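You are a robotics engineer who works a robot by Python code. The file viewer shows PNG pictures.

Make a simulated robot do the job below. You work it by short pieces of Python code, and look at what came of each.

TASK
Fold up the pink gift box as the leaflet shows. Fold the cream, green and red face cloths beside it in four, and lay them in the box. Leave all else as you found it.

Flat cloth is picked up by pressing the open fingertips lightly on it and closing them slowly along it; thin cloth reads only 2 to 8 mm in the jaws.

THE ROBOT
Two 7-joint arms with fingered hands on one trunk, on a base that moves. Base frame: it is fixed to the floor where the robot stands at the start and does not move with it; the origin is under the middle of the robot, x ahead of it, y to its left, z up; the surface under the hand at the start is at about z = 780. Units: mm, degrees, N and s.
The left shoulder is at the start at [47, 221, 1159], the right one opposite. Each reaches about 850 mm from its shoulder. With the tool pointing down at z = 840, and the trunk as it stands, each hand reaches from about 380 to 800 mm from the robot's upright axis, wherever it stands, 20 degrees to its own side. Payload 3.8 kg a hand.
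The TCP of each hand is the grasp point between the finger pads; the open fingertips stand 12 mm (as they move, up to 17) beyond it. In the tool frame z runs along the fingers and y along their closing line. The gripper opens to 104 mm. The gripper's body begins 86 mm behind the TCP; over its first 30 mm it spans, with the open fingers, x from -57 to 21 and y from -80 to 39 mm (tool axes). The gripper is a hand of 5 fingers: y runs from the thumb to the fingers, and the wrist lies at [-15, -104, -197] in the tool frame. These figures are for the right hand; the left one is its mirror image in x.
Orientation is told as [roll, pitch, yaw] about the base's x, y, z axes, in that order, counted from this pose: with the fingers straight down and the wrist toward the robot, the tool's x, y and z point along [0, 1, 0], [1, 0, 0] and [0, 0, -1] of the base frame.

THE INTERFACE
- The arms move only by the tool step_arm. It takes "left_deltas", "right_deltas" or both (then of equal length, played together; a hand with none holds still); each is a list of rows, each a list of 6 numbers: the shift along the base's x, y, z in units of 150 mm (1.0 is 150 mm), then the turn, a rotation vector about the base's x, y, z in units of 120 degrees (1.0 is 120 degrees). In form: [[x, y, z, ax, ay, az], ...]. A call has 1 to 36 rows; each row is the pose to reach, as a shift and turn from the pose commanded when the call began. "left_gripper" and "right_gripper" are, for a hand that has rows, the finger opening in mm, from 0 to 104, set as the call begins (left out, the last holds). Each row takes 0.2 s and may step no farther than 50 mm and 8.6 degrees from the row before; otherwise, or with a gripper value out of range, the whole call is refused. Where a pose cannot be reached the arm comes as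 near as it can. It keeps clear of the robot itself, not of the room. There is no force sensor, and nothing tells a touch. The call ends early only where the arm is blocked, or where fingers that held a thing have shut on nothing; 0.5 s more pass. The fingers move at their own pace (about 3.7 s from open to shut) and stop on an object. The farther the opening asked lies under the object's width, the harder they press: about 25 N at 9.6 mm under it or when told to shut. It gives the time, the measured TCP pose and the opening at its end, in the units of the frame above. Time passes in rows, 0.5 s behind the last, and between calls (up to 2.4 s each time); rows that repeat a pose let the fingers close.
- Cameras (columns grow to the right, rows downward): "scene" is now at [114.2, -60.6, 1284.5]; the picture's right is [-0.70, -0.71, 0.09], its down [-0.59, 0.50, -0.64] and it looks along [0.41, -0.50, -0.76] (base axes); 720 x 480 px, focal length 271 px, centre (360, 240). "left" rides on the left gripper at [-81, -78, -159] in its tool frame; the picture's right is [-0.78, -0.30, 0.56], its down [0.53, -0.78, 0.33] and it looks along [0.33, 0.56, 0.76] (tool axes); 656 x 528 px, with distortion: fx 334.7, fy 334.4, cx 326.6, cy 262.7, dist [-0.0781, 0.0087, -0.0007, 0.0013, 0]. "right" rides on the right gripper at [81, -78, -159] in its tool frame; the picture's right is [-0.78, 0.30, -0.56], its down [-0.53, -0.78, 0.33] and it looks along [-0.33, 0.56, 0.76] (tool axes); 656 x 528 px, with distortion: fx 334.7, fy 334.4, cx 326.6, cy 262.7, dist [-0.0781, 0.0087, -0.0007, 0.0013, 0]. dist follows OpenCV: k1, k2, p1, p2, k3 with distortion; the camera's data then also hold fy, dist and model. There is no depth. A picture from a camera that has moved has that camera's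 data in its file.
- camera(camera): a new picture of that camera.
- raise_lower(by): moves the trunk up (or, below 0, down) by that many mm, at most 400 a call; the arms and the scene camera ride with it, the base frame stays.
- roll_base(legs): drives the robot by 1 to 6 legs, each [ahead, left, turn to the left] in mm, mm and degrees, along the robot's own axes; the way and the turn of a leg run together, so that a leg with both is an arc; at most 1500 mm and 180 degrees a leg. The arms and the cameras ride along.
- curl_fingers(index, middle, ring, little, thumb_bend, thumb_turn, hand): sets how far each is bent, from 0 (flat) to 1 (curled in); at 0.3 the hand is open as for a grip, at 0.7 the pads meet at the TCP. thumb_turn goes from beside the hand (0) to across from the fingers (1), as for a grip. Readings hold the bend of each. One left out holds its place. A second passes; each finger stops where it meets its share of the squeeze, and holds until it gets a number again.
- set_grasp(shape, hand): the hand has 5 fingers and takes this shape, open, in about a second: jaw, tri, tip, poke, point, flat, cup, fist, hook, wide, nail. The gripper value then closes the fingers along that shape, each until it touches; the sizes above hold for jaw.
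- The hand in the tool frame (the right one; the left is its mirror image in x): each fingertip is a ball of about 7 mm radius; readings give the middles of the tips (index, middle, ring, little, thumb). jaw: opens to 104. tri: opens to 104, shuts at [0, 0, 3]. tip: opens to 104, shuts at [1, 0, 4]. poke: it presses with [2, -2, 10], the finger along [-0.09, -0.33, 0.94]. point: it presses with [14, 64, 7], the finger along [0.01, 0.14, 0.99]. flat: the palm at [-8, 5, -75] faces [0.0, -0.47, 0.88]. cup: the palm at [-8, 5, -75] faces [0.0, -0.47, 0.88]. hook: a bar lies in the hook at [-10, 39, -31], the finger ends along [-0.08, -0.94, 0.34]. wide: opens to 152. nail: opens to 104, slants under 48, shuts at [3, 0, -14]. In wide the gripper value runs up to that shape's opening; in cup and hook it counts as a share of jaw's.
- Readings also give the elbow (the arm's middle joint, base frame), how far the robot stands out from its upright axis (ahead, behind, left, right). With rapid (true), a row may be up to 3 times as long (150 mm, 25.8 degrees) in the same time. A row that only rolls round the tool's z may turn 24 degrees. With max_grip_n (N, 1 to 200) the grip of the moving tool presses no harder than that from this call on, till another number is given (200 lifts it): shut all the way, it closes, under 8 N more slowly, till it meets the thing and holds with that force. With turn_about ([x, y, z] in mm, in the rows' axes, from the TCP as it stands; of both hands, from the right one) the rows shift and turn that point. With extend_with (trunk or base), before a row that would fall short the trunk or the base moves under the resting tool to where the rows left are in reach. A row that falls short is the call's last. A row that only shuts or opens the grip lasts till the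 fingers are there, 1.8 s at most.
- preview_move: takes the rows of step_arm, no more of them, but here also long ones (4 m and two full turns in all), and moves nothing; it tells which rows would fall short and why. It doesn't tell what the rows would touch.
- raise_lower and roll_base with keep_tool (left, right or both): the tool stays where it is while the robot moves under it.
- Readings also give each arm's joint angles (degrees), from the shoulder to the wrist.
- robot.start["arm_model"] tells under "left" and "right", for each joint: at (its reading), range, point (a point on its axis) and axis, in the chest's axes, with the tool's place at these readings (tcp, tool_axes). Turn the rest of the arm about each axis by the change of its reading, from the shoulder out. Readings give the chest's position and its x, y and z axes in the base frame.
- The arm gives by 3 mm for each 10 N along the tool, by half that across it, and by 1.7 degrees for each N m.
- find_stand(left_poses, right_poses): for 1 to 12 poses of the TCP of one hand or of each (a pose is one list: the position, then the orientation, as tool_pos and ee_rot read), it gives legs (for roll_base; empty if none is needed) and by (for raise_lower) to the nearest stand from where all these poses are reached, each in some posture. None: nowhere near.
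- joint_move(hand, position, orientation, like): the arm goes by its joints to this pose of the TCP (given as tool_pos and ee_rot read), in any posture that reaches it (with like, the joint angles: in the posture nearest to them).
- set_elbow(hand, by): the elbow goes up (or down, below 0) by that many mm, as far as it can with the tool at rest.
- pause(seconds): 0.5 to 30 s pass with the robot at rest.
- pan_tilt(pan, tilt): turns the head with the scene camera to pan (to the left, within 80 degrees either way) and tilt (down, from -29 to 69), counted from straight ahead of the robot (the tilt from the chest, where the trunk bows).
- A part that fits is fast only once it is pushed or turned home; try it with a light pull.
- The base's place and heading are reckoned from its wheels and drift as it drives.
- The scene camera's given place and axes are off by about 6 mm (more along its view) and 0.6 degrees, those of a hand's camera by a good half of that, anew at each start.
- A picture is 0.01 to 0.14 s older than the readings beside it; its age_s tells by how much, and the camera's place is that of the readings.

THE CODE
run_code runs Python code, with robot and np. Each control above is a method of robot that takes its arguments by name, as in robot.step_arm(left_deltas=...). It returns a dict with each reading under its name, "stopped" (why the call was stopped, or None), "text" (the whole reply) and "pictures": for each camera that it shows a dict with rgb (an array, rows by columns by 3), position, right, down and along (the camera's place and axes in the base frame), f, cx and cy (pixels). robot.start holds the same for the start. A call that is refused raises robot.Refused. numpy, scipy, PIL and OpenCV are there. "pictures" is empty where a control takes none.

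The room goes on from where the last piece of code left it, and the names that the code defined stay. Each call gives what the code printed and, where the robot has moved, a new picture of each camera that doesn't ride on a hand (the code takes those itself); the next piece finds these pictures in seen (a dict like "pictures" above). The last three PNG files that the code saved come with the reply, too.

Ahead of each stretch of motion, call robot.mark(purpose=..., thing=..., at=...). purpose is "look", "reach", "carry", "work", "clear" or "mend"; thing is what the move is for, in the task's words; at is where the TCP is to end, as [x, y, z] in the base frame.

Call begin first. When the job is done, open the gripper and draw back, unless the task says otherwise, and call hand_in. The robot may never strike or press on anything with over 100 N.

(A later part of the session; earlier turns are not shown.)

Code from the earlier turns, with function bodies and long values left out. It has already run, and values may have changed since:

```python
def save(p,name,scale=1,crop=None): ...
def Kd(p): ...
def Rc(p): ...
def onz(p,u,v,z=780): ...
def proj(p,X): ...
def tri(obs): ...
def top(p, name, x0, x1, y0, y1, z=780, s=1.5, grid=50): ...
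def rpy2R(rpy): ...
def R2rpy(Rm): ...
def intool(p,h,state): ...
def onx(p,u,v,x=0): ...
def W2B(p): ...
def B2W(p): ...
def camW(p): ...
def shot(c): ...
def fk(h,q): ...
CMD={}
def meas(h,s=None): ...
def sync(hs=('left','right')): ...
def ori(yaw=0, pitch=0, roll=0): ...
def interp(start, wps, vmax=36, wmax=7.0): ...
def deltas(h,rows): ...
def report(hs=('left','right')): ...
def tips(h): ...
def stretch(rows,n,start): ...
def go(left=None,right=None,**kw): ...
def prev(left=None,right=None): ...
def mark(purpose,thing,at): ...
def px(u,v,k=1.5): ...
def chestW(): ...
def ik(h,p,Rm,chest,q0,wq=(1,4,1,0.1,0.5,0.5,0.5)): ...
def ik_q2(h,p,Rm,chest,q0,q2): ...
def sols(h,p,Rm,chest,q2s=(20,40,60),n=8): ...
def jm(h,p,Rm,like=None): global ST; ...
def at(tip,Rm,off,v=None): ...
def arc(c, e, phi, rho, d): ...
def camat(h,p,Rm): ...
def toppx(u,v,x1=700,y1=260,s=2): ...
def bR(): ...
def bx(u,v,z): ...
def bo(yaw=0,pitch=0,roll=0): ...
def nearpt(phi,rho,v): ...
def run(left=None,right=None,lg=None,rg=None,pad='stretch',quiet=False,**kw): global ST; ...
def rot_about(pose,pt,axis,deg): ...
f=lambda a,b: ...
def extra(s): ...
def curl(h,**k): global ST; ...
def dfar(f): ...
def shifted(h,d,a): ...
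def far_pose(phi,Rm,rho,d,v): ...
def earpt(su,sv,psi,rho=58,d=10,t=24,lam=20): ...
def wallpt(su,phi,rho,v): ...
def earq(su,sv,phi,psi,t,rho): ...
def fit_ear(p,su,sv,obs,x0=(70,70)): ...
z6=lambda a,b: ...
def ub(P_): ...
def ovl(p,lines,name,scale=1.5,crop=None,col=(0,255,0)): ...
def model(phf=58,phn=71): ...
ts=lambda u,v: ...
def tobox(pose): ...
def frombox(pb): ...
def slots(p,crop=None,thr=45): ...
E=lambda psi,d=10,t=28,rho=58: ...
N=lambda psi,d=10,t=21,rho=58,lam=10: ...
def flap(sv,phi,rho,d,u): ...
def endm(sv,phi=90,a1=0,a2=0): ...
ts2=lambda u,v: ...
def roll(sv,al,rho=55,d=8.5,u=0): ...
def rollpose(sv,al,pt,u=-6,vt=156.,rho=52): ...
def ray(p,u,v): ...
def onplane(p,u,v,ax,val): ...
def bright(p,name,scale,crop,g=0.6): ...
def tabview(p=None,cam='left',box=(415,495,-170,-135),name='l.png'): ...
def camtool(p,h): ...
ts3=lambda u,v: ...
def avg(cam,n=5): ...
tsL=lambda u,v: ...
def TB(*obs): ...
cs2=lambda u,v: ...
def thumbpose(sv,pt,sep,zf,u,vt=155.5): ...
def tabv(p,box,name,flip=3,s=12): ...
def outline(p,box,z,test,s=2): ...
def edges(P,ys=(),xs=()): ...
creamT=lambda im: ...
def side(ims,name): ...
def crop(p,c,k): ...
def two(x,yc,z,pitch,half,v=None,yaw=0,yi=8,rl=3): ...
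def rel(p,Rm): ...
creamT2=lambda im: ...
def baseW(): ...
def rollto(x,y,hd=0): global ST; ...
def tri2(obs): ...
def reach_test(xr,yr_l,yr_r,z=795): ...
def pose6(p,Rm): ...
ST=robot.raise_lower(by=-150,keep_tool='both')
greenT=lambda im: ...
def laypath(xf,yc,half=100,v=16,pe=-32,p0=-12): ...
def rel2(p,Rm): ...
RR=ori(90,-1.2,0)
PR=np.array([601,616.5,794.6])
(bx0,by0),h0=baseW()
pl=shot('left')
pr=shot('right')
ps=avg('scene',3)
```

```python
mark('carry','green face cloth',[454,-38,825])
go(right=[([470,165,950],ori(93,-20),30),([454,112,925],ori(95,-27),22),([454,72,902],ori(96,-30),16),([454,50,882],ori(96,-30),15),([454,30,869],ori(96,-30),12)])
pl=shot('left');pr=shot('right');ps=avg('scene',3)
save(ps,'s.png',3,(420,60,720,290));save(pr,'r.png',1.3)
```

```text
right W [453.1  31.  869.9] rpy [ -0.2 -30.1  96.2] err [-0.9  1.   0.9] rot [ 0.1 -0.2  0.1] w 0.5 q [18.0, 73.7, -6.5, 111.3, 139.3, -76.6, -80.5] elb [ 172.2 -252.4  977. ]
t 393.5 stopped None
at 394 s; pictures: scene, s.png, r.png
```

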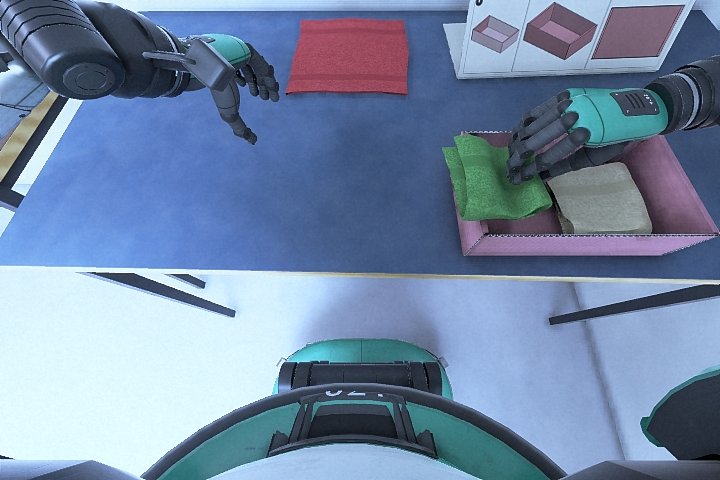

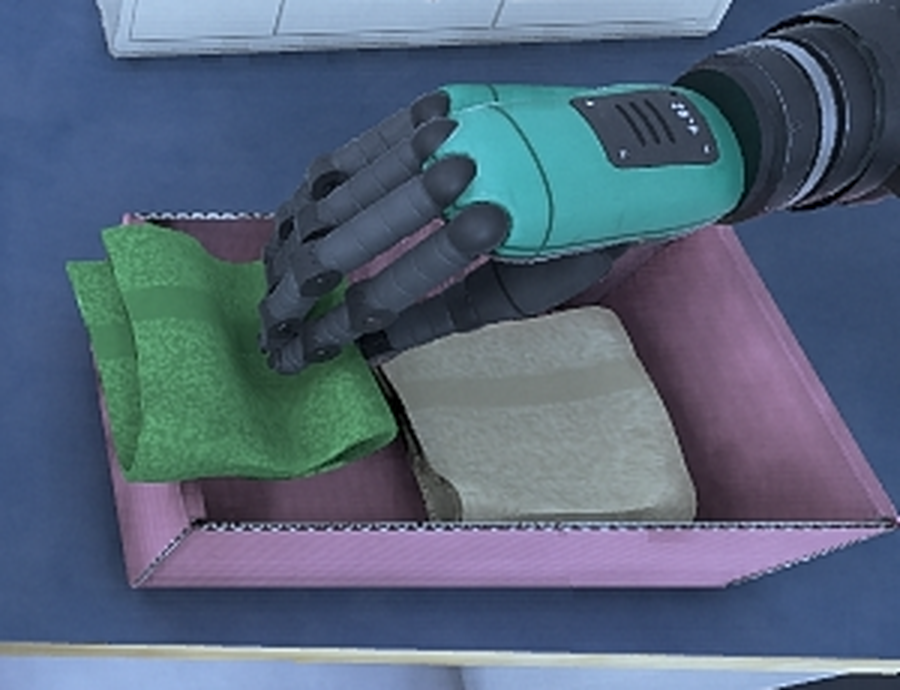

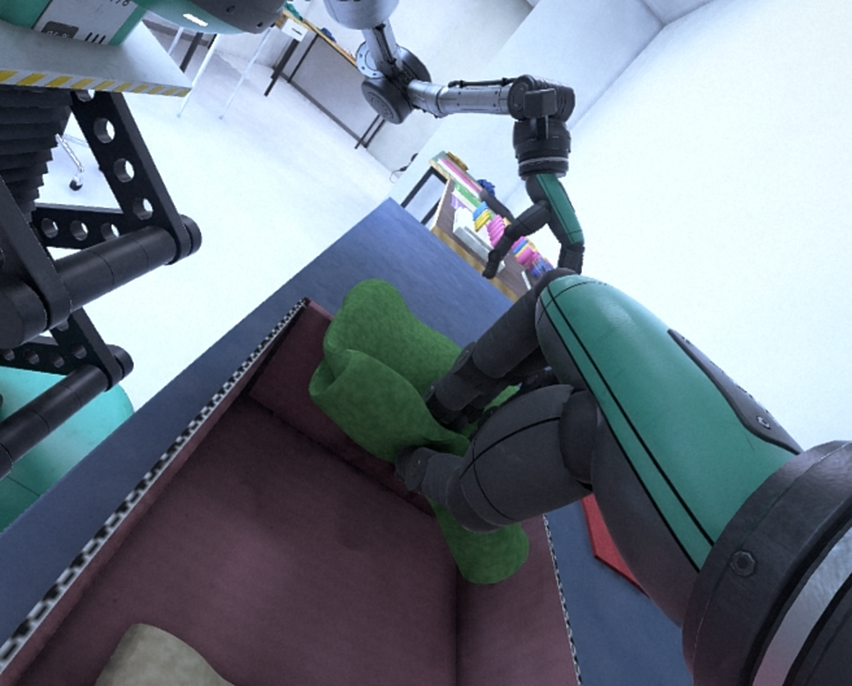

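```python
go(right=[([451,8,856],ori(96,-30),13),([451,-16,841],ori(95,-27),14),([451,-36,827],ori(94,-22),13)])
pr=shot('right');ps=avg('scene',3)
save(ps,'s.png',3,(420,60,720,290));bright(pr,'r.png',1.3,None,0.75)
```

```text
right W [450.8 -35.  827.5] rpy [ -0.1 -21.9  94.1] err [-0.2  1.   0.5] rot [-0.1 -0.1  0.1] w 0.0 q [1.1, 79.8, 4.9, 106.4, 137.2, -78.0, -88.7] elb [ 155.2 -260.9 1007. ]
t 395.5 stopped None
at 395 s; pictures: scene, s.png, r.png
```

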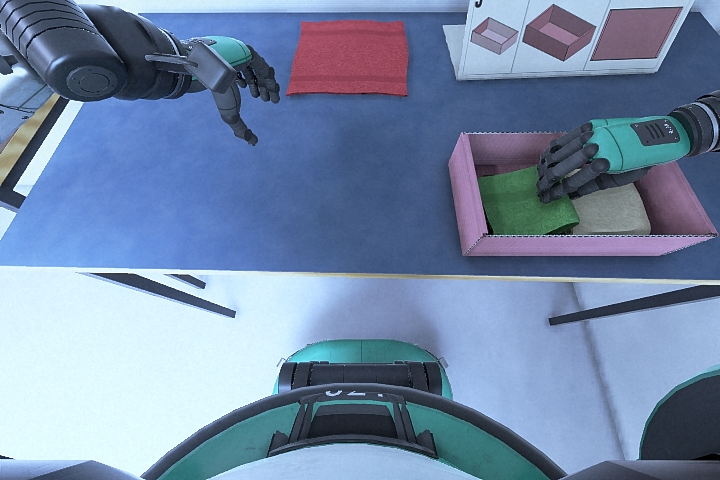

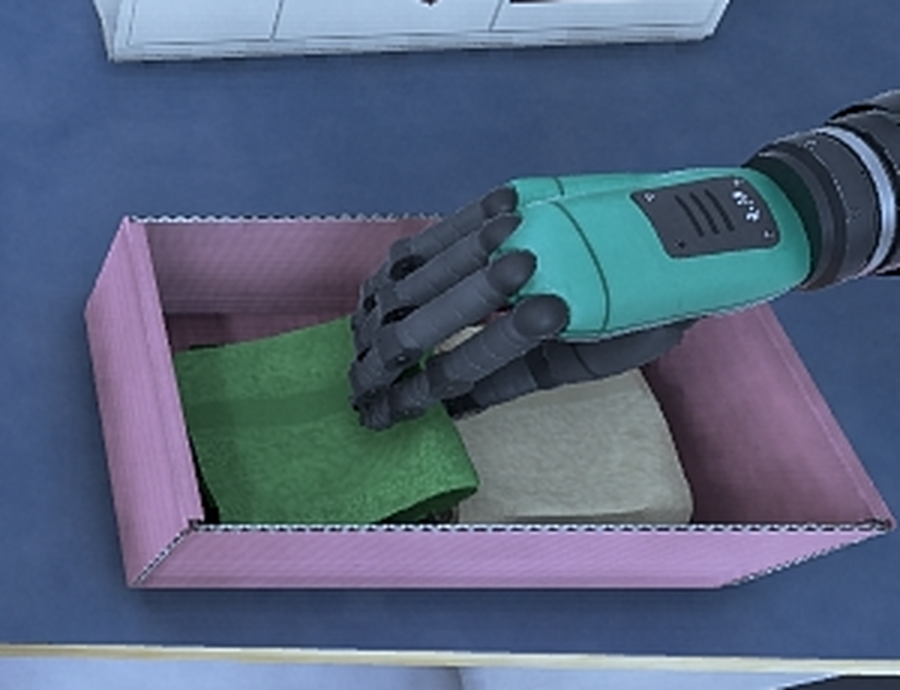

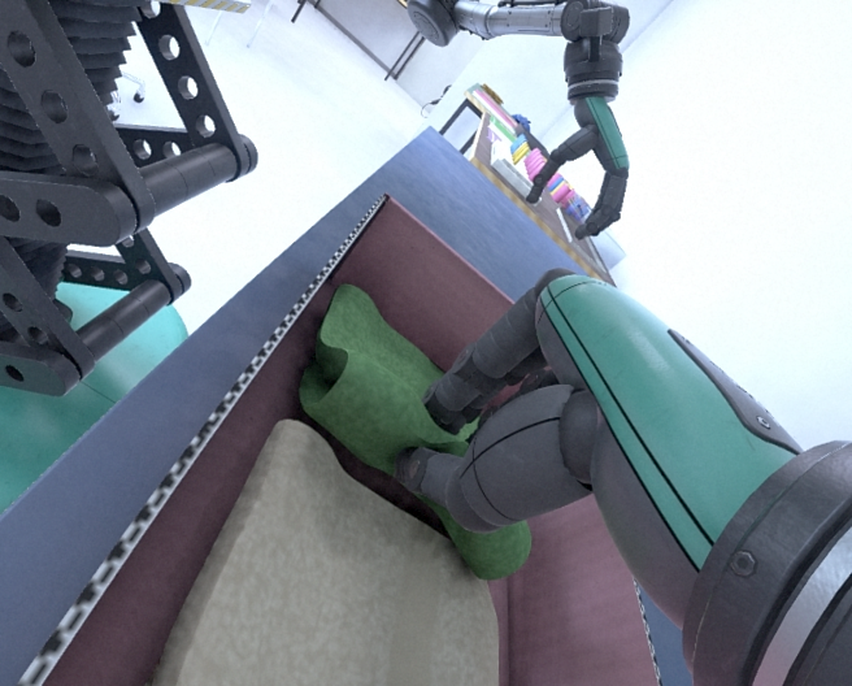

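```python
p0,Ra=CMD['right']
(bx0,by0),h0=baseW()
mark('clear','green face cloth',[bx0+590,by0-115,915])
go(right=[(p0+[0,0,2],Ra),(p0+[0,-1,5],Ra),(p0+[0,-2,8],Ra),(p0+[0,-5,13],Ra),(p0+[0,-10,24],Ra),(p0+[0,-12,48],ori(92,-18)),([470,-30,910],ori(80,-12),25),([bx0+590,by0-115,915],ori(14,-6,3),34)],rg=60)
pr=shot('right');ps=avg('scene',3)
save(ps,'s.png',3,(420,60,720,290));top(ps,'t.png',660,1050,100,450,z=784,s=1.9)
```

```text
right W [648.1 135.7 915. ] rpy [ 3.1 -5.9 13.9] err [ 0.1  1.1 -0. ] rot [ 0.1  0.1 -0.1] w 59.1 q [-24.2, 146.7, 34.7, 111.3, 82.1, -29.1, 67.1] elb [ 314.6 -119.6 1244.1]
t 399.6 stopped None
at 400 s; pictures: scene, s.png, t.png
```

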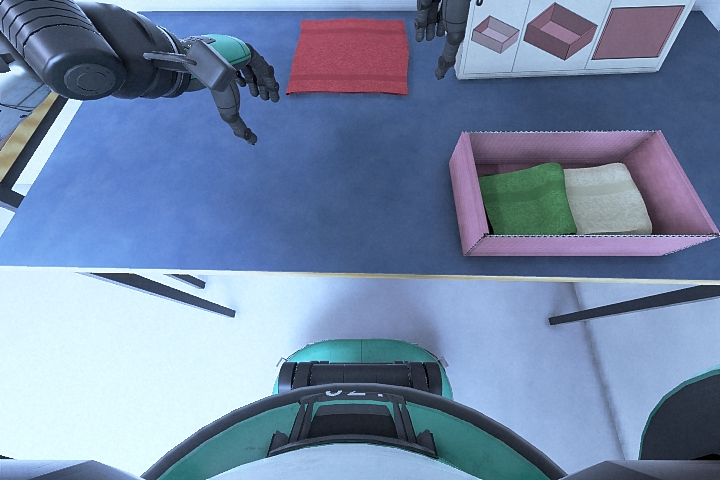

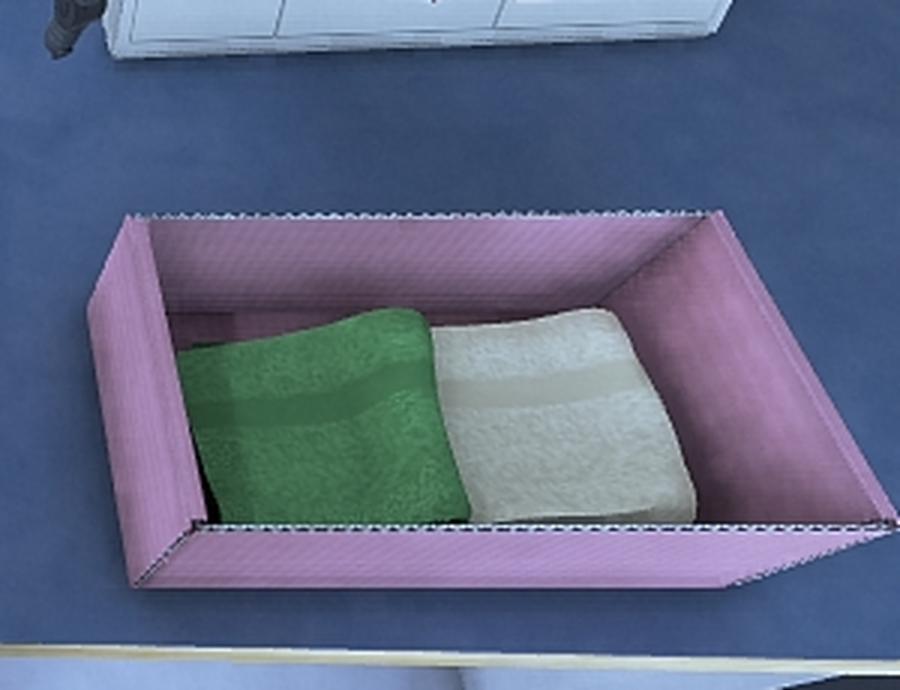

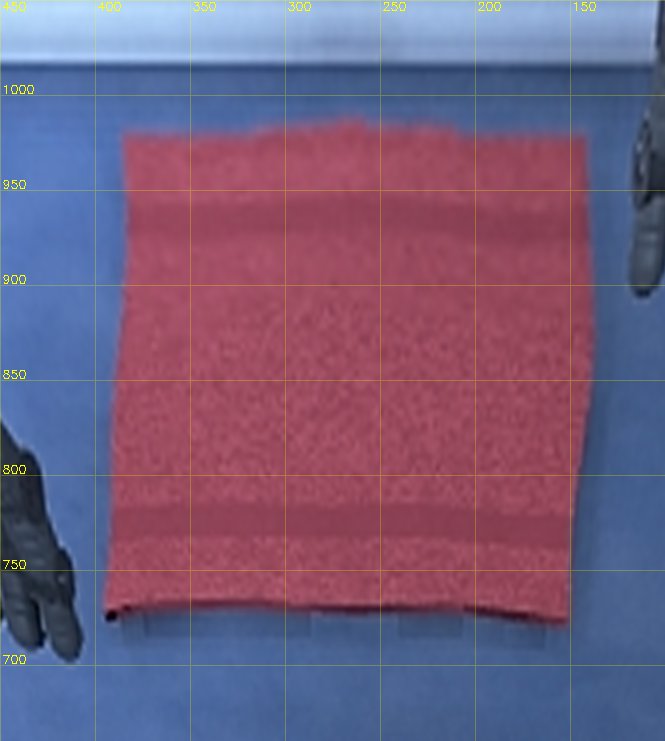

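```python
print([onz(ps,u,v,780) for u,v in [(458,79),(444,25),(658,71)]])
print(np.array(robot.start['arm_model']['right']['range']))
(bx0,by0),h0=baseW()
for bb in ((110,262),(130,262)):
    d=np.array([bx0-bb[0],by0-bb[1],0.])
    seq=[two(860,262,830,-1.5,99,yi=9),two(865,262,793,-1.5,99,yi=9),two(845,262,885,-6,99),two(735,262,915,-11,99)]+laypath(615,262,99.5,pe=-17,p0=-11)+[two(612,262,835,-15,101),two(640,262,885,-10,125)]
    print(bb);prev(left=[(p[0][0]+d,p[0][1]) for p in seq],right=[(p[1][0]+d,p[1][1]) for p in seq]+[(np.array([645,262,840.])+d,ori(90,-1)),(np.array([645,262,795.])+d,ori(90,-1)),(np.array([620,240,975.])+d,ori(90,-12))])
```

```text
[array([773.7,  40.2, 780. ]), array([964.2,  44.7, 780. ]), array([ 797.4, -390.4,  780. ])]
[[ -66.  170.]
 [ -23.  147.]
 [-147.  147.]
 [   2.  144.]
 [-164.  164.]
 [-115.  115.]
 [-172.  172.]]
(110, 262)
right hand would fall short: row 3, 4, 5, 6, 23 (row 3: joint 1, 2 at its end (1 is at the shoulder); short by 60.0 mm and 2.0 degrees; another posture of the arm reaches the last pose; with extend_with the robot looks for a place from which the rows are in reach)
left fingertips at the last pose, as now bent (base frame): [[705.0, 155.0, 888.0], [712.0, 170.0, 887.0], [719.0, 185.0, 889.0], [727.0, 199.0, 902.0], [640.0, 193.0, 876.0]]
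right fingertips at the last pose, as now bent (base frame): [[616.0, 81.0, 979.0], [632.0, 76.0, 979.0], [647.0, 70.0, 983.0], [662.0, 66.0, 996.0], [599.0, 9.0, 965.0]]
(130, 262)
right hand would fall short: row 3, 4, 5, 6, 23 (row 3: joint 1, 2 at its end (1 is at the shoulder); short by 43.0 mm and 2.0 degrees; another posture of the arm reaches the last pose; with extend_with the robot looks for a place from which the rows are in reach)
left fingertips at the last pose, as now bent (base frame): [[686.0, 161.0, 888.0], [693.0, 176.0, 887.0], [700.0, 191.0, 889.0], [708.0, 205.0, 902.0], [621.0, 199.0, 876.0]]
right fingertips at the last pose, as now bent (base frame): [[597.0, 87.0, 979.0], [613.0, 82.0, 979.0], [628.0, 76.0, 983.0], [643.0, 72.0, 996.0], [580.0, 15.0, 965.0]]
at 400 s; pictures: scene
```

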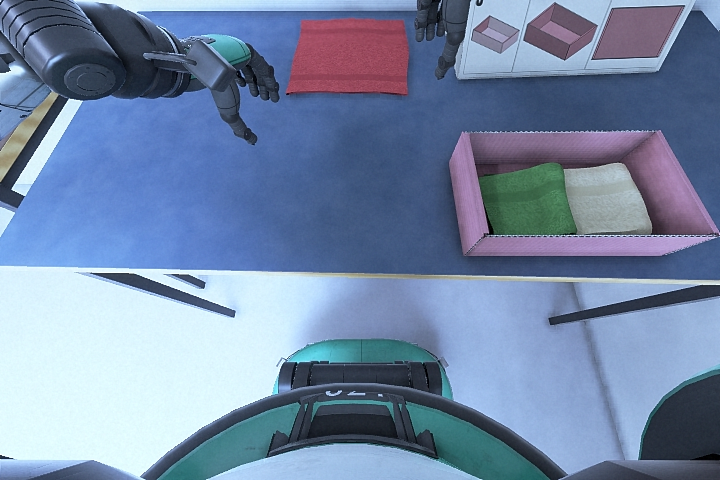

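```python
ch=chestW();q0=np.array(ST['right_joint angles'])
for tgt,seed in [((np.array([650,150,930.]),ori(14,-6,3)),[95,45,-70,110,70,-65,35]),((np.array([650,150,930.]),ori(14,-6,3)),[75,45,-50,110,48,-78,40])]:
    q1,e,el=ik('right',tgt[0],tgt[1],ch,seed,wq=(2,2,2,.1,.5,.5,.5));print(q1,e,el)
    for f in np.linspace(0,1,9):
        a,b,pts=fk('right',q0+(q1-q0)*f);P=ch[0]+ch[1]@a;Rm=ch[1]@b
        print('  ',P,R2rpy(Rm),'wrist',ch[0]+ch[1]@pts[5],'elb',ch[0]+ch[1]@pts[3])
```

```text
[ 94.6  47.2 -70.1 109.8  58.6 -72.5  48.8] 0.0 [ 355.6 -168.6 1034.5]
   [647.6 135.5 915.9] [ 3.1 -6.  13.9] wrist [ 533.2   80.9 1100.2] elb [ 314.8 -119.1 1244.3]
   [670.7 -16.6 974.3] [  0.4 -12.3  -1.5] wrist [ 526.5  -28.9 1144.8] elb [ 248.  -174.1 1243.9]
   [ 652.1 -131.6  994.3] [  3.4 -14.6 -15. ] wrist [ 500.  -118.5 1157.7] elb [ 190.9 -218.2 1212.4]
   [ 627.5 -191.2  974.1] [  9.1 -12.6 -24. ] wrist [ 477.5 -174.6 1139.1] elb [ 157.2 -248.6 1158.3]
   [ 620.2 -189.7  934.3] [ 14.5  -8.1 -26.3] wrist [ 475.5 -189.2 1104.9] elb [ 154.8 -263.3 1095.8]
   [ 632.4 -134.9  901.7] [ 18.1  -4.2 -21.9] wrist [ 495.3 -161.2 1076.5] elb [ 183.7 -261.8 1041.1]
   [650.4 -44.8 892.4] [ 18.6  -2.7 -12.3] wrist [ 523.8  -96.1 1069.5] elb [ 236.1 -244.3 1008.3]
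   [658.2  57.5 905.7] [14.  -3.9  0.4] wrist [ 541.9   -5.5 1086. ] elb [ 298.5 -212.5 1005.8]
   [650. 150. 930.] [ 3. -6. 14.] wrist [ 535.5   95.4 1114.2] elb [ 355.6 -168.6 1034.5]
[ 77.9  40.3 -50.1 109.8  49.9 -82.7  41.3] 0.0 [ 359.7 -144.6  972.9]
   [647.6 135.5 915.9] [ 3.1 -6.  13.9] wrist [ 533.2   80.9 1100.2] elb [ 314.8 -119.1 1244.3]
   [671.   -9.6 970.1] [ -0.4 -12.   -0. ] wrist [ 528.   -22.9 1141.5] elb [ 253.2 -176.5 1238. ]
   [ 655.3 -122.3  987.9] [  1.  -14.3 -12.3] wrist [ 505.2 -108.2 1153. ] elb [ 200.1 -221.7 1203.1]
   [ 631.2 -185.1  968.2] [  4.8 -12.7 -20.8] wrist [ 484.8 -163.2 1135.8] elb [ 167.7 -251.5 1146.6]
   [ 620.6 -191.5  928.5] [  9.   -8.6 -23.6] wrist [ 481.3 -180.4 1103.1] elb [ 163.6 -264.1 1080.8]
   [ 628.8 -146.   893.2] [ 12.2  -4.6 -20.4] wrist [ 497.4 -157.4 1073.8] elb [ 188.7 -258.7 1019.8]
   [646.3 -61.9 880.5] [ 13.4  -2.7 -11.9] wrist [ 523.4  -97.5 1063.9] elb [ 237.5 -235.7  976.5]
   [657.4  42.8 895.3] [10.8 -3.4  0.2] wrist [ 541.9   -9.2 1079.6] elb [ 299.  -196.7  959.9]
   [650. 150. 930.] [ 3. -6. 14.] wrist [ 535.5   95.4 1114.2] elb [ 359.7 -144.6  972.9]
at 400 s; pictures: none, as the robot has not moved
```

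```python
tgt=(np.array([640,150,945.]),ori(14,-6,3))
q1,e,el=ik('right',tgt[0],tgt[1],ch,[95,45,-70,110,70,-65,35],wq=(2,2,2,.1,.5,.5,.5));print(q1,el)
mark('mend','red face cloth',tgt[0])
try:
    jm('right',tgt[0],tgt[1],like=q1);print(extra(ST))
except robot.Refused as ex: print('refused',ex)
sync()
```

```text
[ 95.8  47.9 -68.9 111.6  60.1 -74.6  49.3] [ 353.9 -171.1 1039.8]
right W [639.7 149.9 945.3] rpy [ 3.  -5.8 13.8] err [0. 0. 0.] rot [0. 0. 0.] w 59.1 q [93.8, 47.0, -66.3, 111.5, 59.2, -76.4, 48.7] elb [ 355.5 -168.4 1031.9]
t 404.1 stopped None
at 404 s; pictures: scene
```

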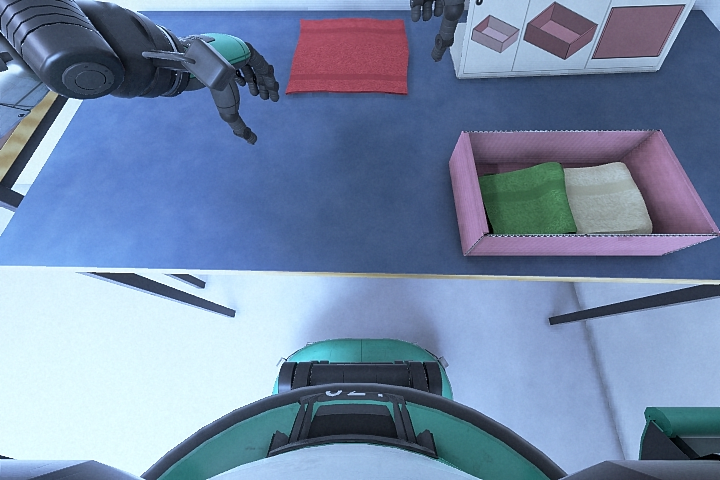

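```python
(bx0,by0),h0=baseW()
for bb in ((105,262),(120,262)):
    d=np.array([bx0-bb[0],by0-bb[1],0.])
    seq=[two(855,262,830,-1.5,99,yi=9),two(866,262,793,-1.5,99,yi=9),two(845,262,885,-6,99),two(725,262,915,-11,99)]+laypath(bb[0]+475,262,99.5,pe=-17,p0=-11)+[two(bb[0]+472,262,835,-15,101),two(bb[0]+505,262,885,-10,125)]
    print(bb);prev(left=[(p[0][0]+d,p[0][1]) for p in seq],right=[(p[1][0]+d,p[1][1]) for p in seq])
```

```text
(105, 262)
every row is in reach
left fingertips at the last pose, as now bent (base frame): [[681.0, 163.0, 888.0], [689.0, 178.0, 887.0], [695.0, 193.0, 889.0], [703.0, 207.0, 902.0], [616.0, 201.0, 875.0]]
right fingertips at the last pose, as now bent (base frame): [[612.0, -54.0, 888.0], [609.0, -70.0, 887.0], [606.0, -86.0, 890.0], [604.0, -103.0, 901.0], [538.0, -47.0, 875.0]]
(120, 262)
every row is in reach
left fingertips at the last pose, as now bent (base frame): [[681.0, 163.0, 888.0], [689.0, 178.0, 887.0], [695.0, 193.0, 889.0], [703.0, 207.0, 902.0], [616.0, 201.0, 875.0]]
right fingertips at the last pose, as now bent (base frame): [[612.0, -54.0, 888.0], [609.0, -70.0, 887.0], [606.0, -86.0, 890.0], [604.0, -103.0, 901.0], [538.0, -47.0, 875.0]]
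at 404 s; pictures: scene
```

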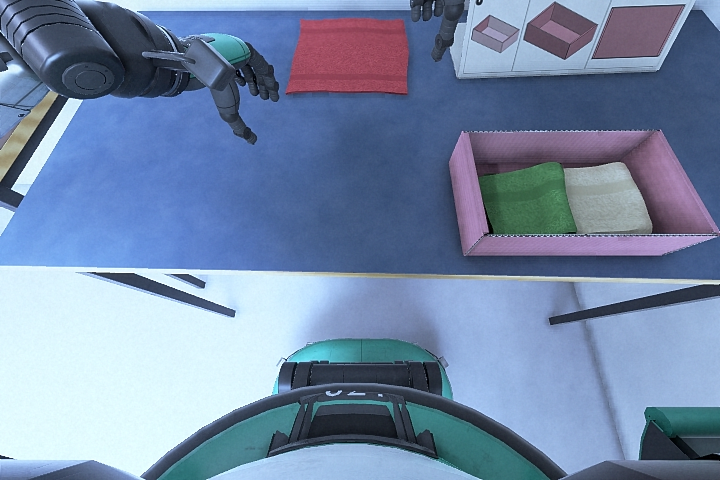

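```python
mark('reach','red face cloth',[790,160,865])
rollto(112,262)
l,r=two(790,263,865,-4,103,yi=10)
go(left=[l],right=[r],lg=60,rg=60)
pl=avg('left',3);pr=avg('right',3);ps=avg('scene',3)
side([top(p,None,690,1020,100,440,z=784,s=1.5) for p in (ps,pl,pr)],'t.png')
redT=lambda im:(im[...,0]>im[...,2]+12)&(im[...,0]>im[...,1]+25)
for n,p in (('s',ps),('l',pl),('r',pr)):
    P=outline(p,(690,1020,100,440),784,redT);print(n);edges(P,ys=(165,262,360),xs=(820,860,900))
```

```text
None (array([113.8, 265.5]), 0.10000000000000142)
left W [619.6 404.5 883.2] rpy [ -3.2  -9.9 -17.9] err [0. 0. 0.] rot [0. 0. 0.] w 60.6 q [56.3, 60.4, -39.2, 133.1, 49.3, -72.0, 43.0] elb [317.7 727.8 956. ]
right W [695.4 166.2 943.9] rpy [ 3.1 -5.8 14.1] err [0. 0. 0.] rot [0. 0. 0.] w 59.1 q [93.6, 47.0, -66.2, 111.6, 59.1, -76.2, 48.7] elb [ 412.  -154.4 1031. ]
t 405.6 stopped None
left W [788.8 365.7 865.6] rpy [ -2.9  -4.1 -10.1] err [-1.2 -0.3  0.6] rot [ 0.1 -0.1 -0.1] w 60.6 q [74.6, 29.0, -48.9, 87.8, 41.3, -75.7, 32.9] elb [434.8 604.9 944.9]
right W [788.6 159.8 866.3] rpy [ 3.1 -3.9 10.2] err [-1.4 -0.2  1.3] rot [0.1 0.1 0.2] w 59.1 q [88.9, 36.1, -69.8, 87.6, 53.3, -66.5, 41.9] elb [ 440.2 -108.7 1002.8]
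t 407.2 stopped None
s
 Y 165 X 724.0 976.5 mid 850.25 len 252.5
 Y 262 X 730.0 983.5 mid 856.75 len 253.5
 Y 360 X 731.0 979.5 mid 855.25 len 248.5
 X 820 Y 143.5 390.5 mid 267.0 len 247.0
 X 860 Y 140.0 388.5 mid 264.25 len 248.5
 X 900 Y 139.5 383.5 mid 261.5 len 244.0
l
 Y 165 X 759.0 983.0 mid 871.0 len 224.0
 Y 262 X 734.5 993.5 mid 864.0 len 259.0
 Y 360 X 737.0 988.5 mid 862.75 len 251.5
 X 820 Y 135.0 390.0 mid 262.5 len 255.0
 X 860 Y 130.0 388.0 mid 259.0 len 258.0
 X 900 Y 129.5 366.5 mid 248.0 len 237.0
r
 Y 165 X 729.0 978.5 mid 853.75 len 249.5
 Y 262 X 736.0 990.0 mid 863.0 len 254.0
 Y 360 X 757.0 986.0 mid 871.5 len 229.0
 X 820 Y 138.0 389.5 mid 263.75 len 251.5
 X 860 Y 133.0 387.5 mid 260.25 len 254.5
 X 900 Y 154.0 382.5 mid 268.25 len 228.5
at 407 s; pictures: scene, t.png
```

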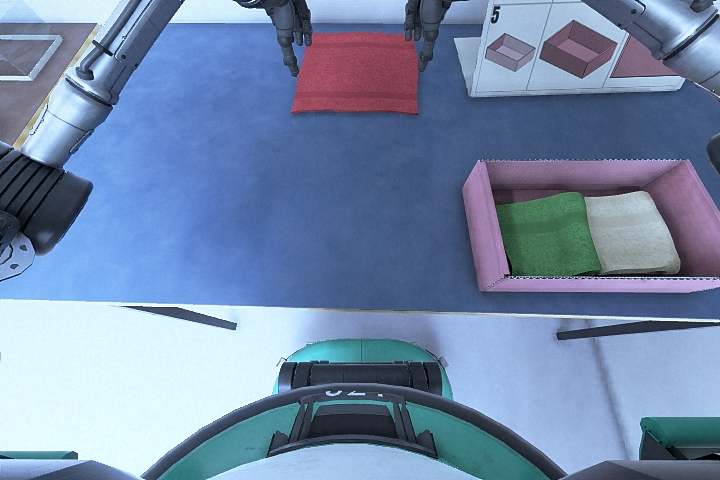

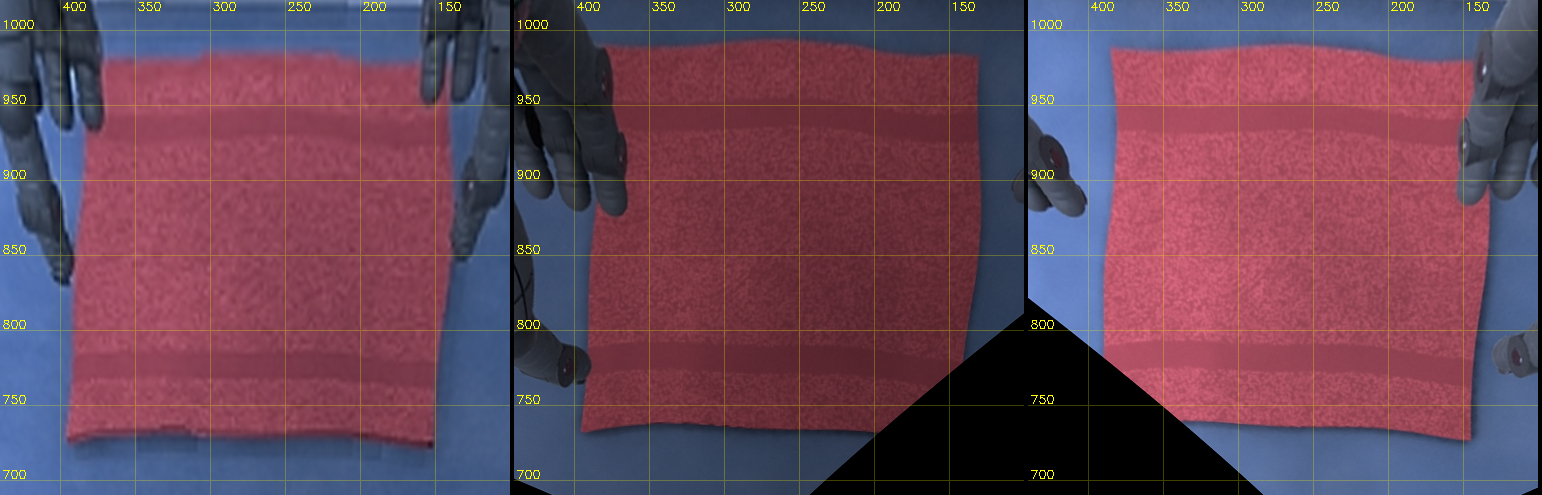

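```python
RR=ori(6.5,-1.5,3);RL=ori(-11.5,-1.6,-3)
PR=np.array([861,162,793.8]);PL=np.array([869,359.5,795.5])
mark('reach','red face cloth',PR)
go(left=[(PL+[-10,1,36],RL),(PL+[0,0,13],RL,16),(PL+[0,0,4],RL,5),(PL,RL,4)],right=[(PR+[-10,-1,36],RR),(PR+[0,0,13],RR,16),(PR+[0,0,4],RR,5),(PR,RR,4)])
print(tips('left'),tips('right'))
pl=avg('left',3);pr=avg('right',3);ps=avg('scene',3)
side([top(p,None,690,1020,100,440,z=784,s=1.5) for p in (ps,pl,pr)],'t.png')
```

```text
left W [868.3 359.2 797.8] rpy [ -2.8  -1.6 -11.4] err [-0.7 -0.3  2.3] rot [ 0.2 -0.   0.1] w 60.8 q [80.2, 14.7, -51.9, 53.1, 43.5, -61.0, 18.6] elb [464.6 534.7 960.1]
right W [860.  161.3 795.4] rpy [ 2.9 -1.6  6.5] err [-1.  -0.7  1.6] rot [-0.1 -0.1 -0. ] w 59.3 q [87.8, 21.2, -72.2, 58.3, 53.0, -56.9, 34.1] elb [468.2 -38.7 989.1]
t 409.3 stopped None
[[903.4 346.1 796. ]
 [906.4 363.  793.9]
 [910.1 377.4 797.3]
 [915.2 392.6 808.4]
 [829.9 366.9 793.1]] [[896.  171.6 792.3]
 [898.5 153.7 791.7]
 [899.8 138.5 794.7]
 [904.2 122.2 806. ]
 [821.5 156.8 790.8]]
at 409 s; pictures: scene, t.png
```

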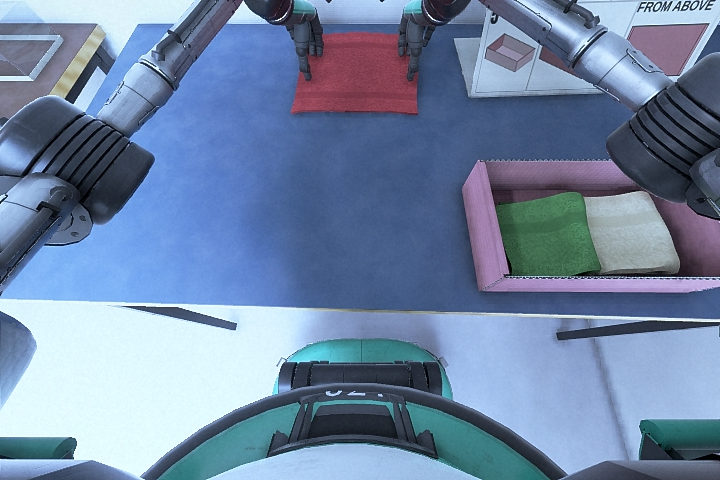

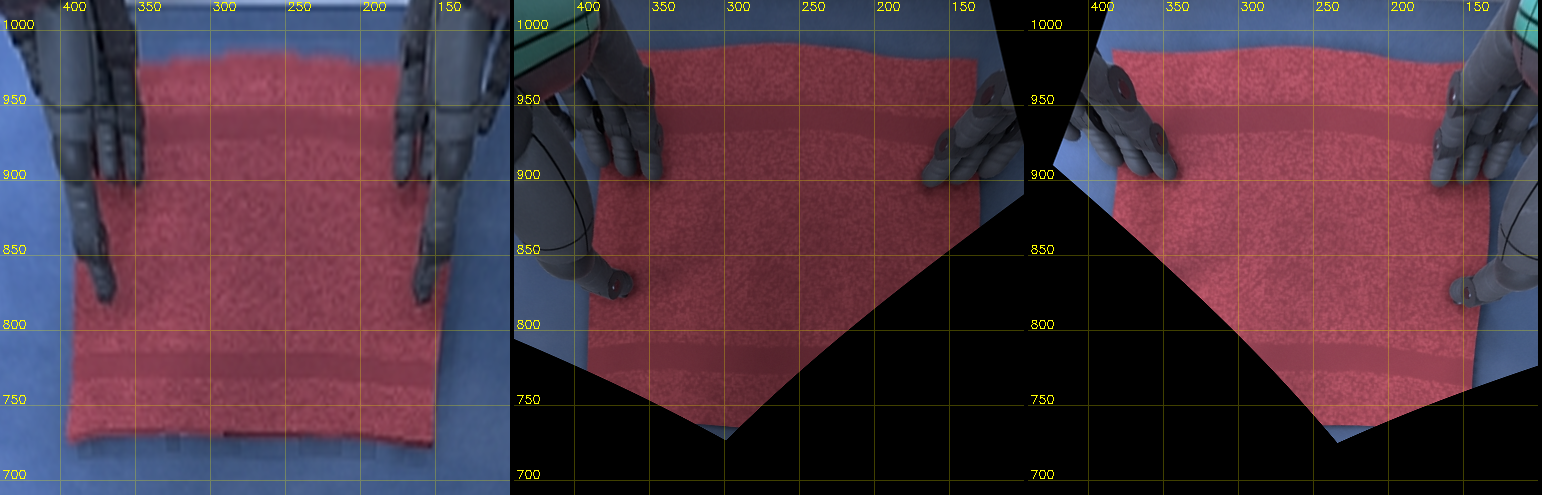

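```python
PR[2]=791.3;PL[2]=794.3
mark('work','red face cloth',PR)
run(left=[(PL,RL)]*10,right=[(PR,RR)]*10,lg=0,rg=0,max_grip_n=15)
print(np.array(ST['left_fingertips']),np.array(ST['right_fingertips']))
pl=avg('left',2);pr=avg('right',2);ps=avg('scene',3)
side([top(p,None,690,1020,100,440,z=784,s=1.5) for p in (ps,pl,pr)],'t.png')
save(pl,'l.png',1.3);save(pr,'r.png',1.3)
```

```text
left W [868.1 358.2 798.9] rpy [ -2.9  -1.8 -11.5] err [-0.9 -1.3  4.6] rot [ 0.1 -0.2  0. ] w 1.4 q [80.3, 14.6, -51.8, 53.0, 43.5, -60.8, 18.5] elb [464.6 534.7 960.1]
right W [860.1 163.  795.9] rpy [ 3.  -1.7  6.6] err [-0.9  1.   4.6] rot [ 0.  -0.2  0.1] w 1.6 q [87.7, 21.0, -72.1, 58.1, 53.0, -56.7, 34.0] elb [467.8 -37.9 989. ]
t 411.8 stopped None
[[ -6.9   4.9   5. ]
 [ 11.1   6.5   4.2]
 [ 28.6  -0.3   1. ]
 [ 43.5   2.9 -12.3]
 [ -0.3 -17.2   3.6]] [[  7.7   4.3   4.3]
 [-10.8   7.2   4.7]
 [-27.   -0.7  -0.3]
 [-42.5   1.9 -12.2]
 [ -0.1 -18.4   4.5]]
at 412 s; pictures: scene, t.png, l.png, r.png
```

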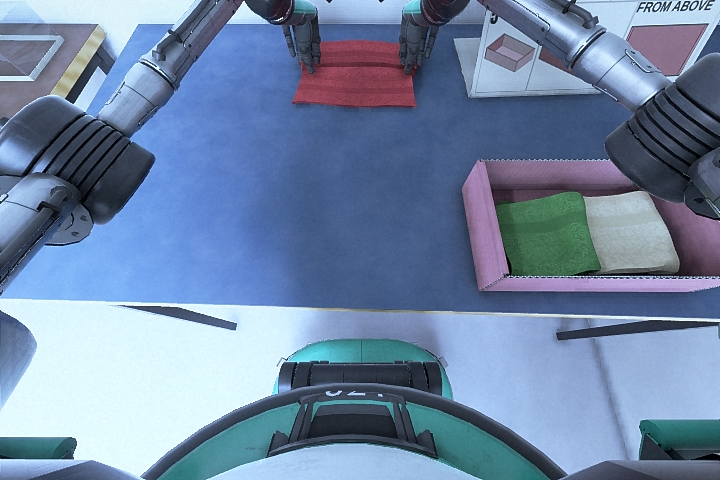

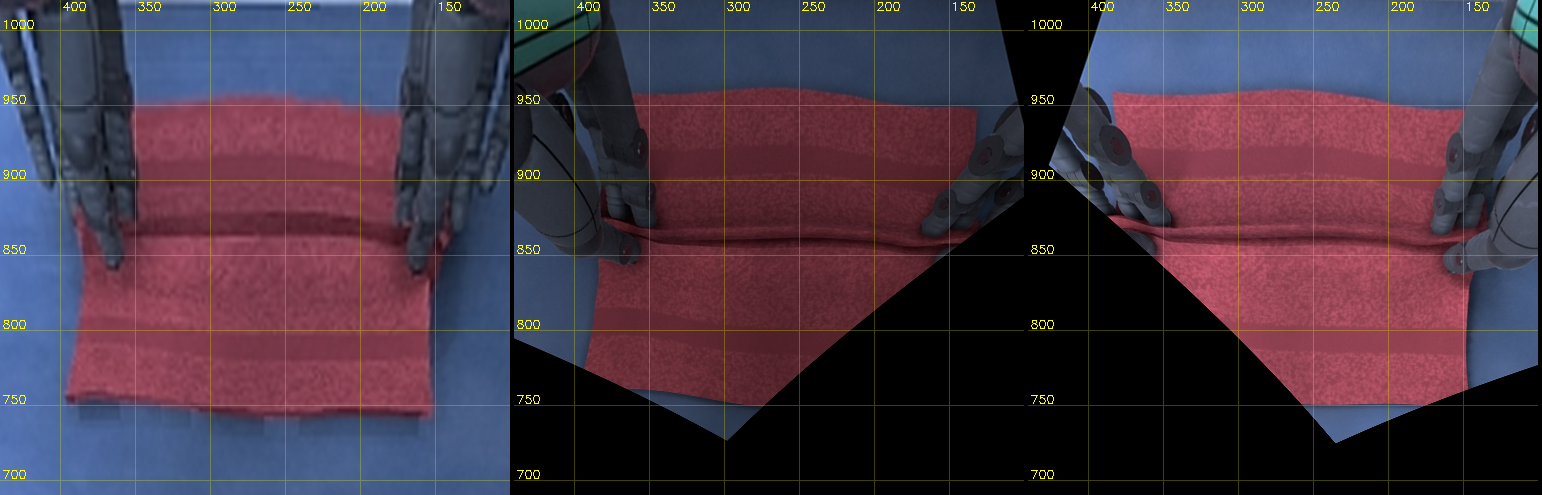

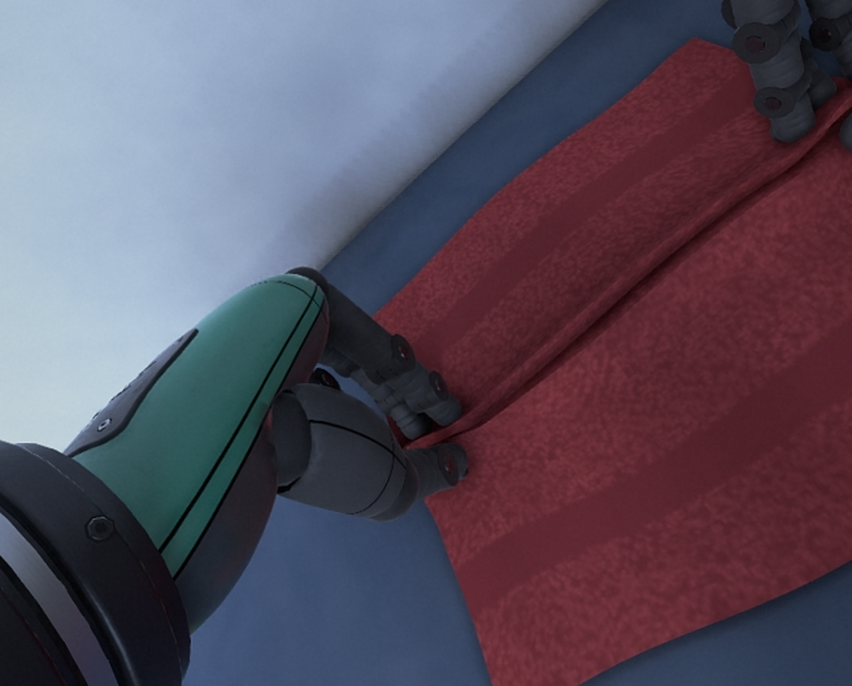

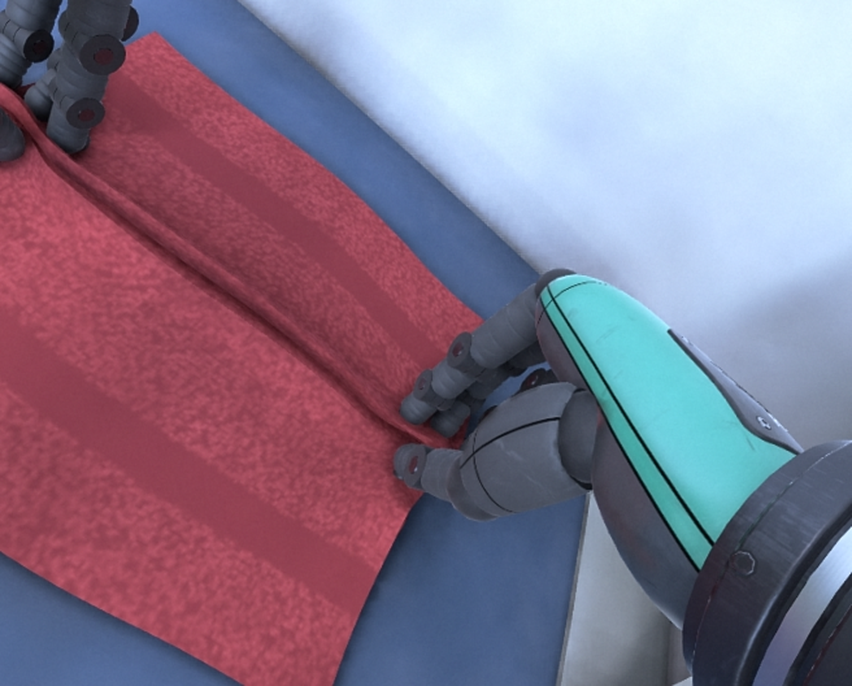

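```python
up=[((PL+[-1,0,18],RL,9),(PR+[-1,0,20],RR,10)),two(843,263,885,-6,99.0,22,yaw=-2),two(800,270,916,-8,99.0,25,yaw=-1),two(712,282,916,-11,99.2,25)]
mark('work','red face cloth',up[-1][1][0])
go(left=[p[0] for p in up],right=[p[1] for p in up])
print(np.array(ST['left_fingertips']),np.array(ST['right_fingertips']))
pl=shot('left');pr=shot('right');ps=shot('scene')
save(pl,'l.png',1.3);save(pr,'r.png',1.3)
lp=laypath(588,285,99.3,pe=-17,p0=-11)
ex=[two(586,285,814,-17,101),two(585,285,834,-15,101),two(615,285,885,-10,125)]
prev(left=[p[0] for p in lp+ex],right=[p[1] for p in lp+ex])
```

```text
left W [710.9 380.9 916.6] rpy [ -2.8 -11.   -8. ] err [-1.1 -0.3  0.6] rot [ 0.2 -0.   0. ] w 0.0 q [69.6, 41.5, -44.9, 114.3, 39.6, -82.2, 44.9] elb [396.9 661.  945. ]
right W [711.9 182.9 916.5] rpy [  3.1 -11.1   8. ] err [-0.1  0.1  0.5] rot [ 0.1 -0.1  0. ] w 0.1 q [89.8, 43.8, -69.0, 112.4, 45.4, -75.1, 59.1] elb [ 419.5 -141.6 1012.9]
t 415.6 stopped None
[[-10.9   3.4   4.5]
 [  9.3   4.7   5.1]
 [ 26.8  -0.1   1.2]
 [ 42.1   2.  -12.6]
 [ -1.2 -13.9   2.9]] [[  3.7   6.8   5.5]
 [-11.3   6.1   3.7]
 [-27.   -0.7  -0.3]
 [-42.5   1.9 -12.2]
 [ -0.5 -11.6   3.6]]
every row is in reach
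left fingertips at the last pose, as now bent (base frame): [[709.0, 192.0, 883.0], [719.0, 209.0, 881.0], [722.0, 227.0, 883.0], [729.0, 241.0, 896.0], [697.0, 206.0, 880.0]]
right fingertips at the last pose, as now bent (base frame): [[642.0, -33.0, 882.0], [640.0, -48.0, 883.0], [630.0, -63.0, 884.0], [627.0, -79.0, 896.0], [624.0, -34.0, 881.0]]
at 417 s; pictures: scene, l.png, r.png
```

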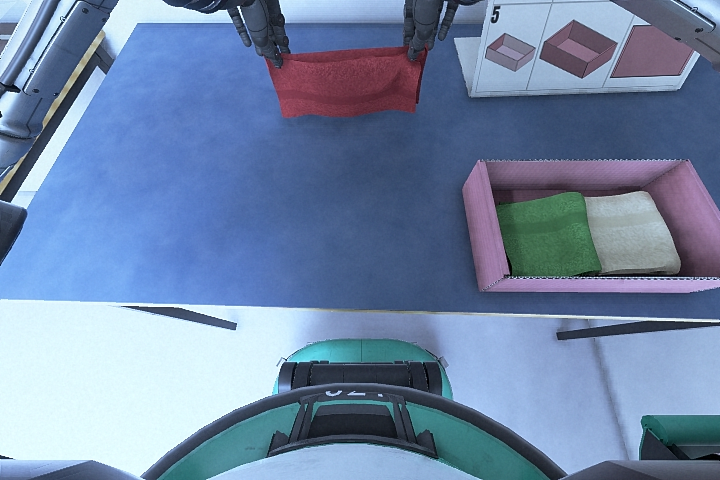

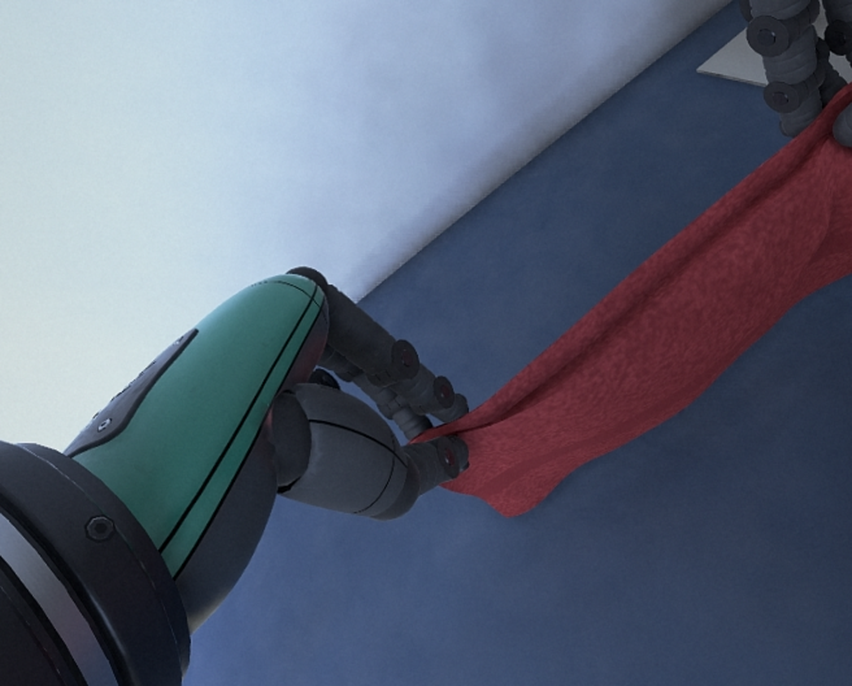

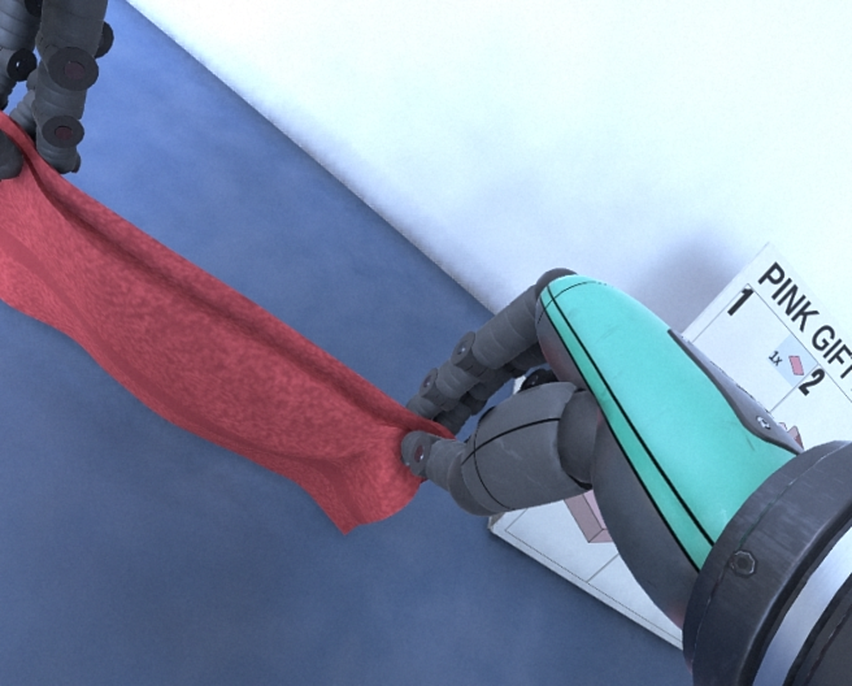

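```python
mark('work','red face cloth',lp[-1][1][0])
go(left=[p[0] for p in lp],right=[p[1] for p in lp])
pl0=shot('left');pr0=shot('right')
pL,RLa=CMD['left'];pR,RRa=CMD['right']
mark('clear','red face cloth',[616,205,870])
go(left=rel2(pL,RLa)+[(pL+[3,8,48],ori(-10,-13,-3)),([622,450,885],ori(-18,-10,-3),25)],right=rel2(pR,RRa)+[(pR+[4,0,48],ori(13,-12,3)),([616,205,870],ori(34,-6,1),25)],lg=60,rg=70,pad='hold')
pl=avg('left',3);pr=avg('right',3);ps=avg('scene',3)
side([top(p,None,505,765,120,450,z=788,s=1.55) for p in (ps,pl,pr)],'t.png');save(pl,'l.png',1.3);save(pr,'r.png',1.3)
for n,p in (('s',ps),('l',pl),('r',pr)):
    P=outline(p,(505,765,135,450),788,redT);print(n);edges(P,ys=(175,230,285,340,395),xs=(576,606,636,666))
```

```text
left W [586.1 384.9 809.4] rpy [ -3.1 -16.8  -7.8] err [-1.9 -0.9  1.4] rot [-0.1  0.2  0.2] w 0.0 q [42.9, 59.9, -49.6, 141.5, 14.6, -71.2, 64.9] elb [290.4 724.5 924. ]
right W [587.  184.1 808.8] rpy [  2.9 -17.2   8.1] err [-1.  -0.1  0.8] rot [-0.1 -0.2  0.1] w 0.1 q [73.3, 55.6, -80.9, 138.9, 14.0, -75.5, 80.3] elb [ 359.5 -183.9  967. ]
t 420.3 stopped None
left W [620.9 449.4 886.1] rpy [ -3.1 -10.1 -18. ] err [-1.1 -0.6  1.1] rot [-0.1 -0.1 -0. ] w 59.4 q [54.2, 71.7, -36.6, 132.4, 57.1, -62.7, 39.1] elb [282.  754.2 991.9]
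right W [615.2 205.  871.1] rpy [ 0.8 -6.3 34. ] err [-0.8 -0.   1.1] rot [ 0.  -0.4 -0. ] w 69.0 q [87.1, 53.3, -72.8, 125.9, 57.1, -63.7, 41.2] elb [ 385.5 -176.6 1009.9]
t 423.1 stopped None
s
 Y 175 X 557.0 672.5 mid 614.75 len 115.5
 Y 230 X 557.5 675.5 mid 616.5 len 118.0
 Y 285 X 559.0 680.5 mid 619.75 len 121.5
 Y 340 X 559.0 677.5 mid 618.25 len 118.5
 Y 395 X 557.5 675.5 mid 616.5 len 118.0
 X 576 Y 161.5 412.5 mid 287.0 len 251.0
 X 606 Y 163.5 406.0 mid 284.75 len 242.5
 X 636 Y 165.0 406.5 mid 285.75 len 241.5
 X 666 Y 170.5 408.5 mid 289.5 len 238.0
l
 Y 175 X 615.0 674.0 mid 644.5 len 59.0
 Y 230 X 582.5 679.5 mid 631.0 len 97.0
 Y 285 X 558.5 684.5 mid 621.5 len 126.0
 Y 340 X 558.5 681.0 mid 619.75 len 122.5
 Y 395 X 559.0 681.0 mid 620.0 len 122.0
 X 576 Y 240.5 408.0 mid 324.25 len 167.5
 X 606 Y 190.0 408.0 mid 299.0 len 218.0
 X 636 Y 154.5 407.5 mid 281.0 len 253.0
 X 666 Y 154.5 410.5 mid 282.5 len 256.0
r
 Y 175 X 558.0 676.0 mid 617.0 len 118.0
 Y 230 X 560.0 680.5 mid 620.25 len 120.5
 Y 285 X 562.0 685.5 mid 623.75 len 123.5
 Y 340 X 562.0 682.5 mid 622.25 len 120.5
 Y 395 X 562.0 682.5 mid 622.25 len 120.5
 X 576 Y 155.0 419.0 mid 287.0 len 264.0
 X 606 Y 158.5 406.5 mid 282.5 len 248.0
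 X 636 Y 168.5 404.5 mid 286.5 len 236.0
 X 666 Y 159.0 407.0 mid 283.0 len 248.0
at 423 s; pictures: scene, t.png, l.png, r.png
```

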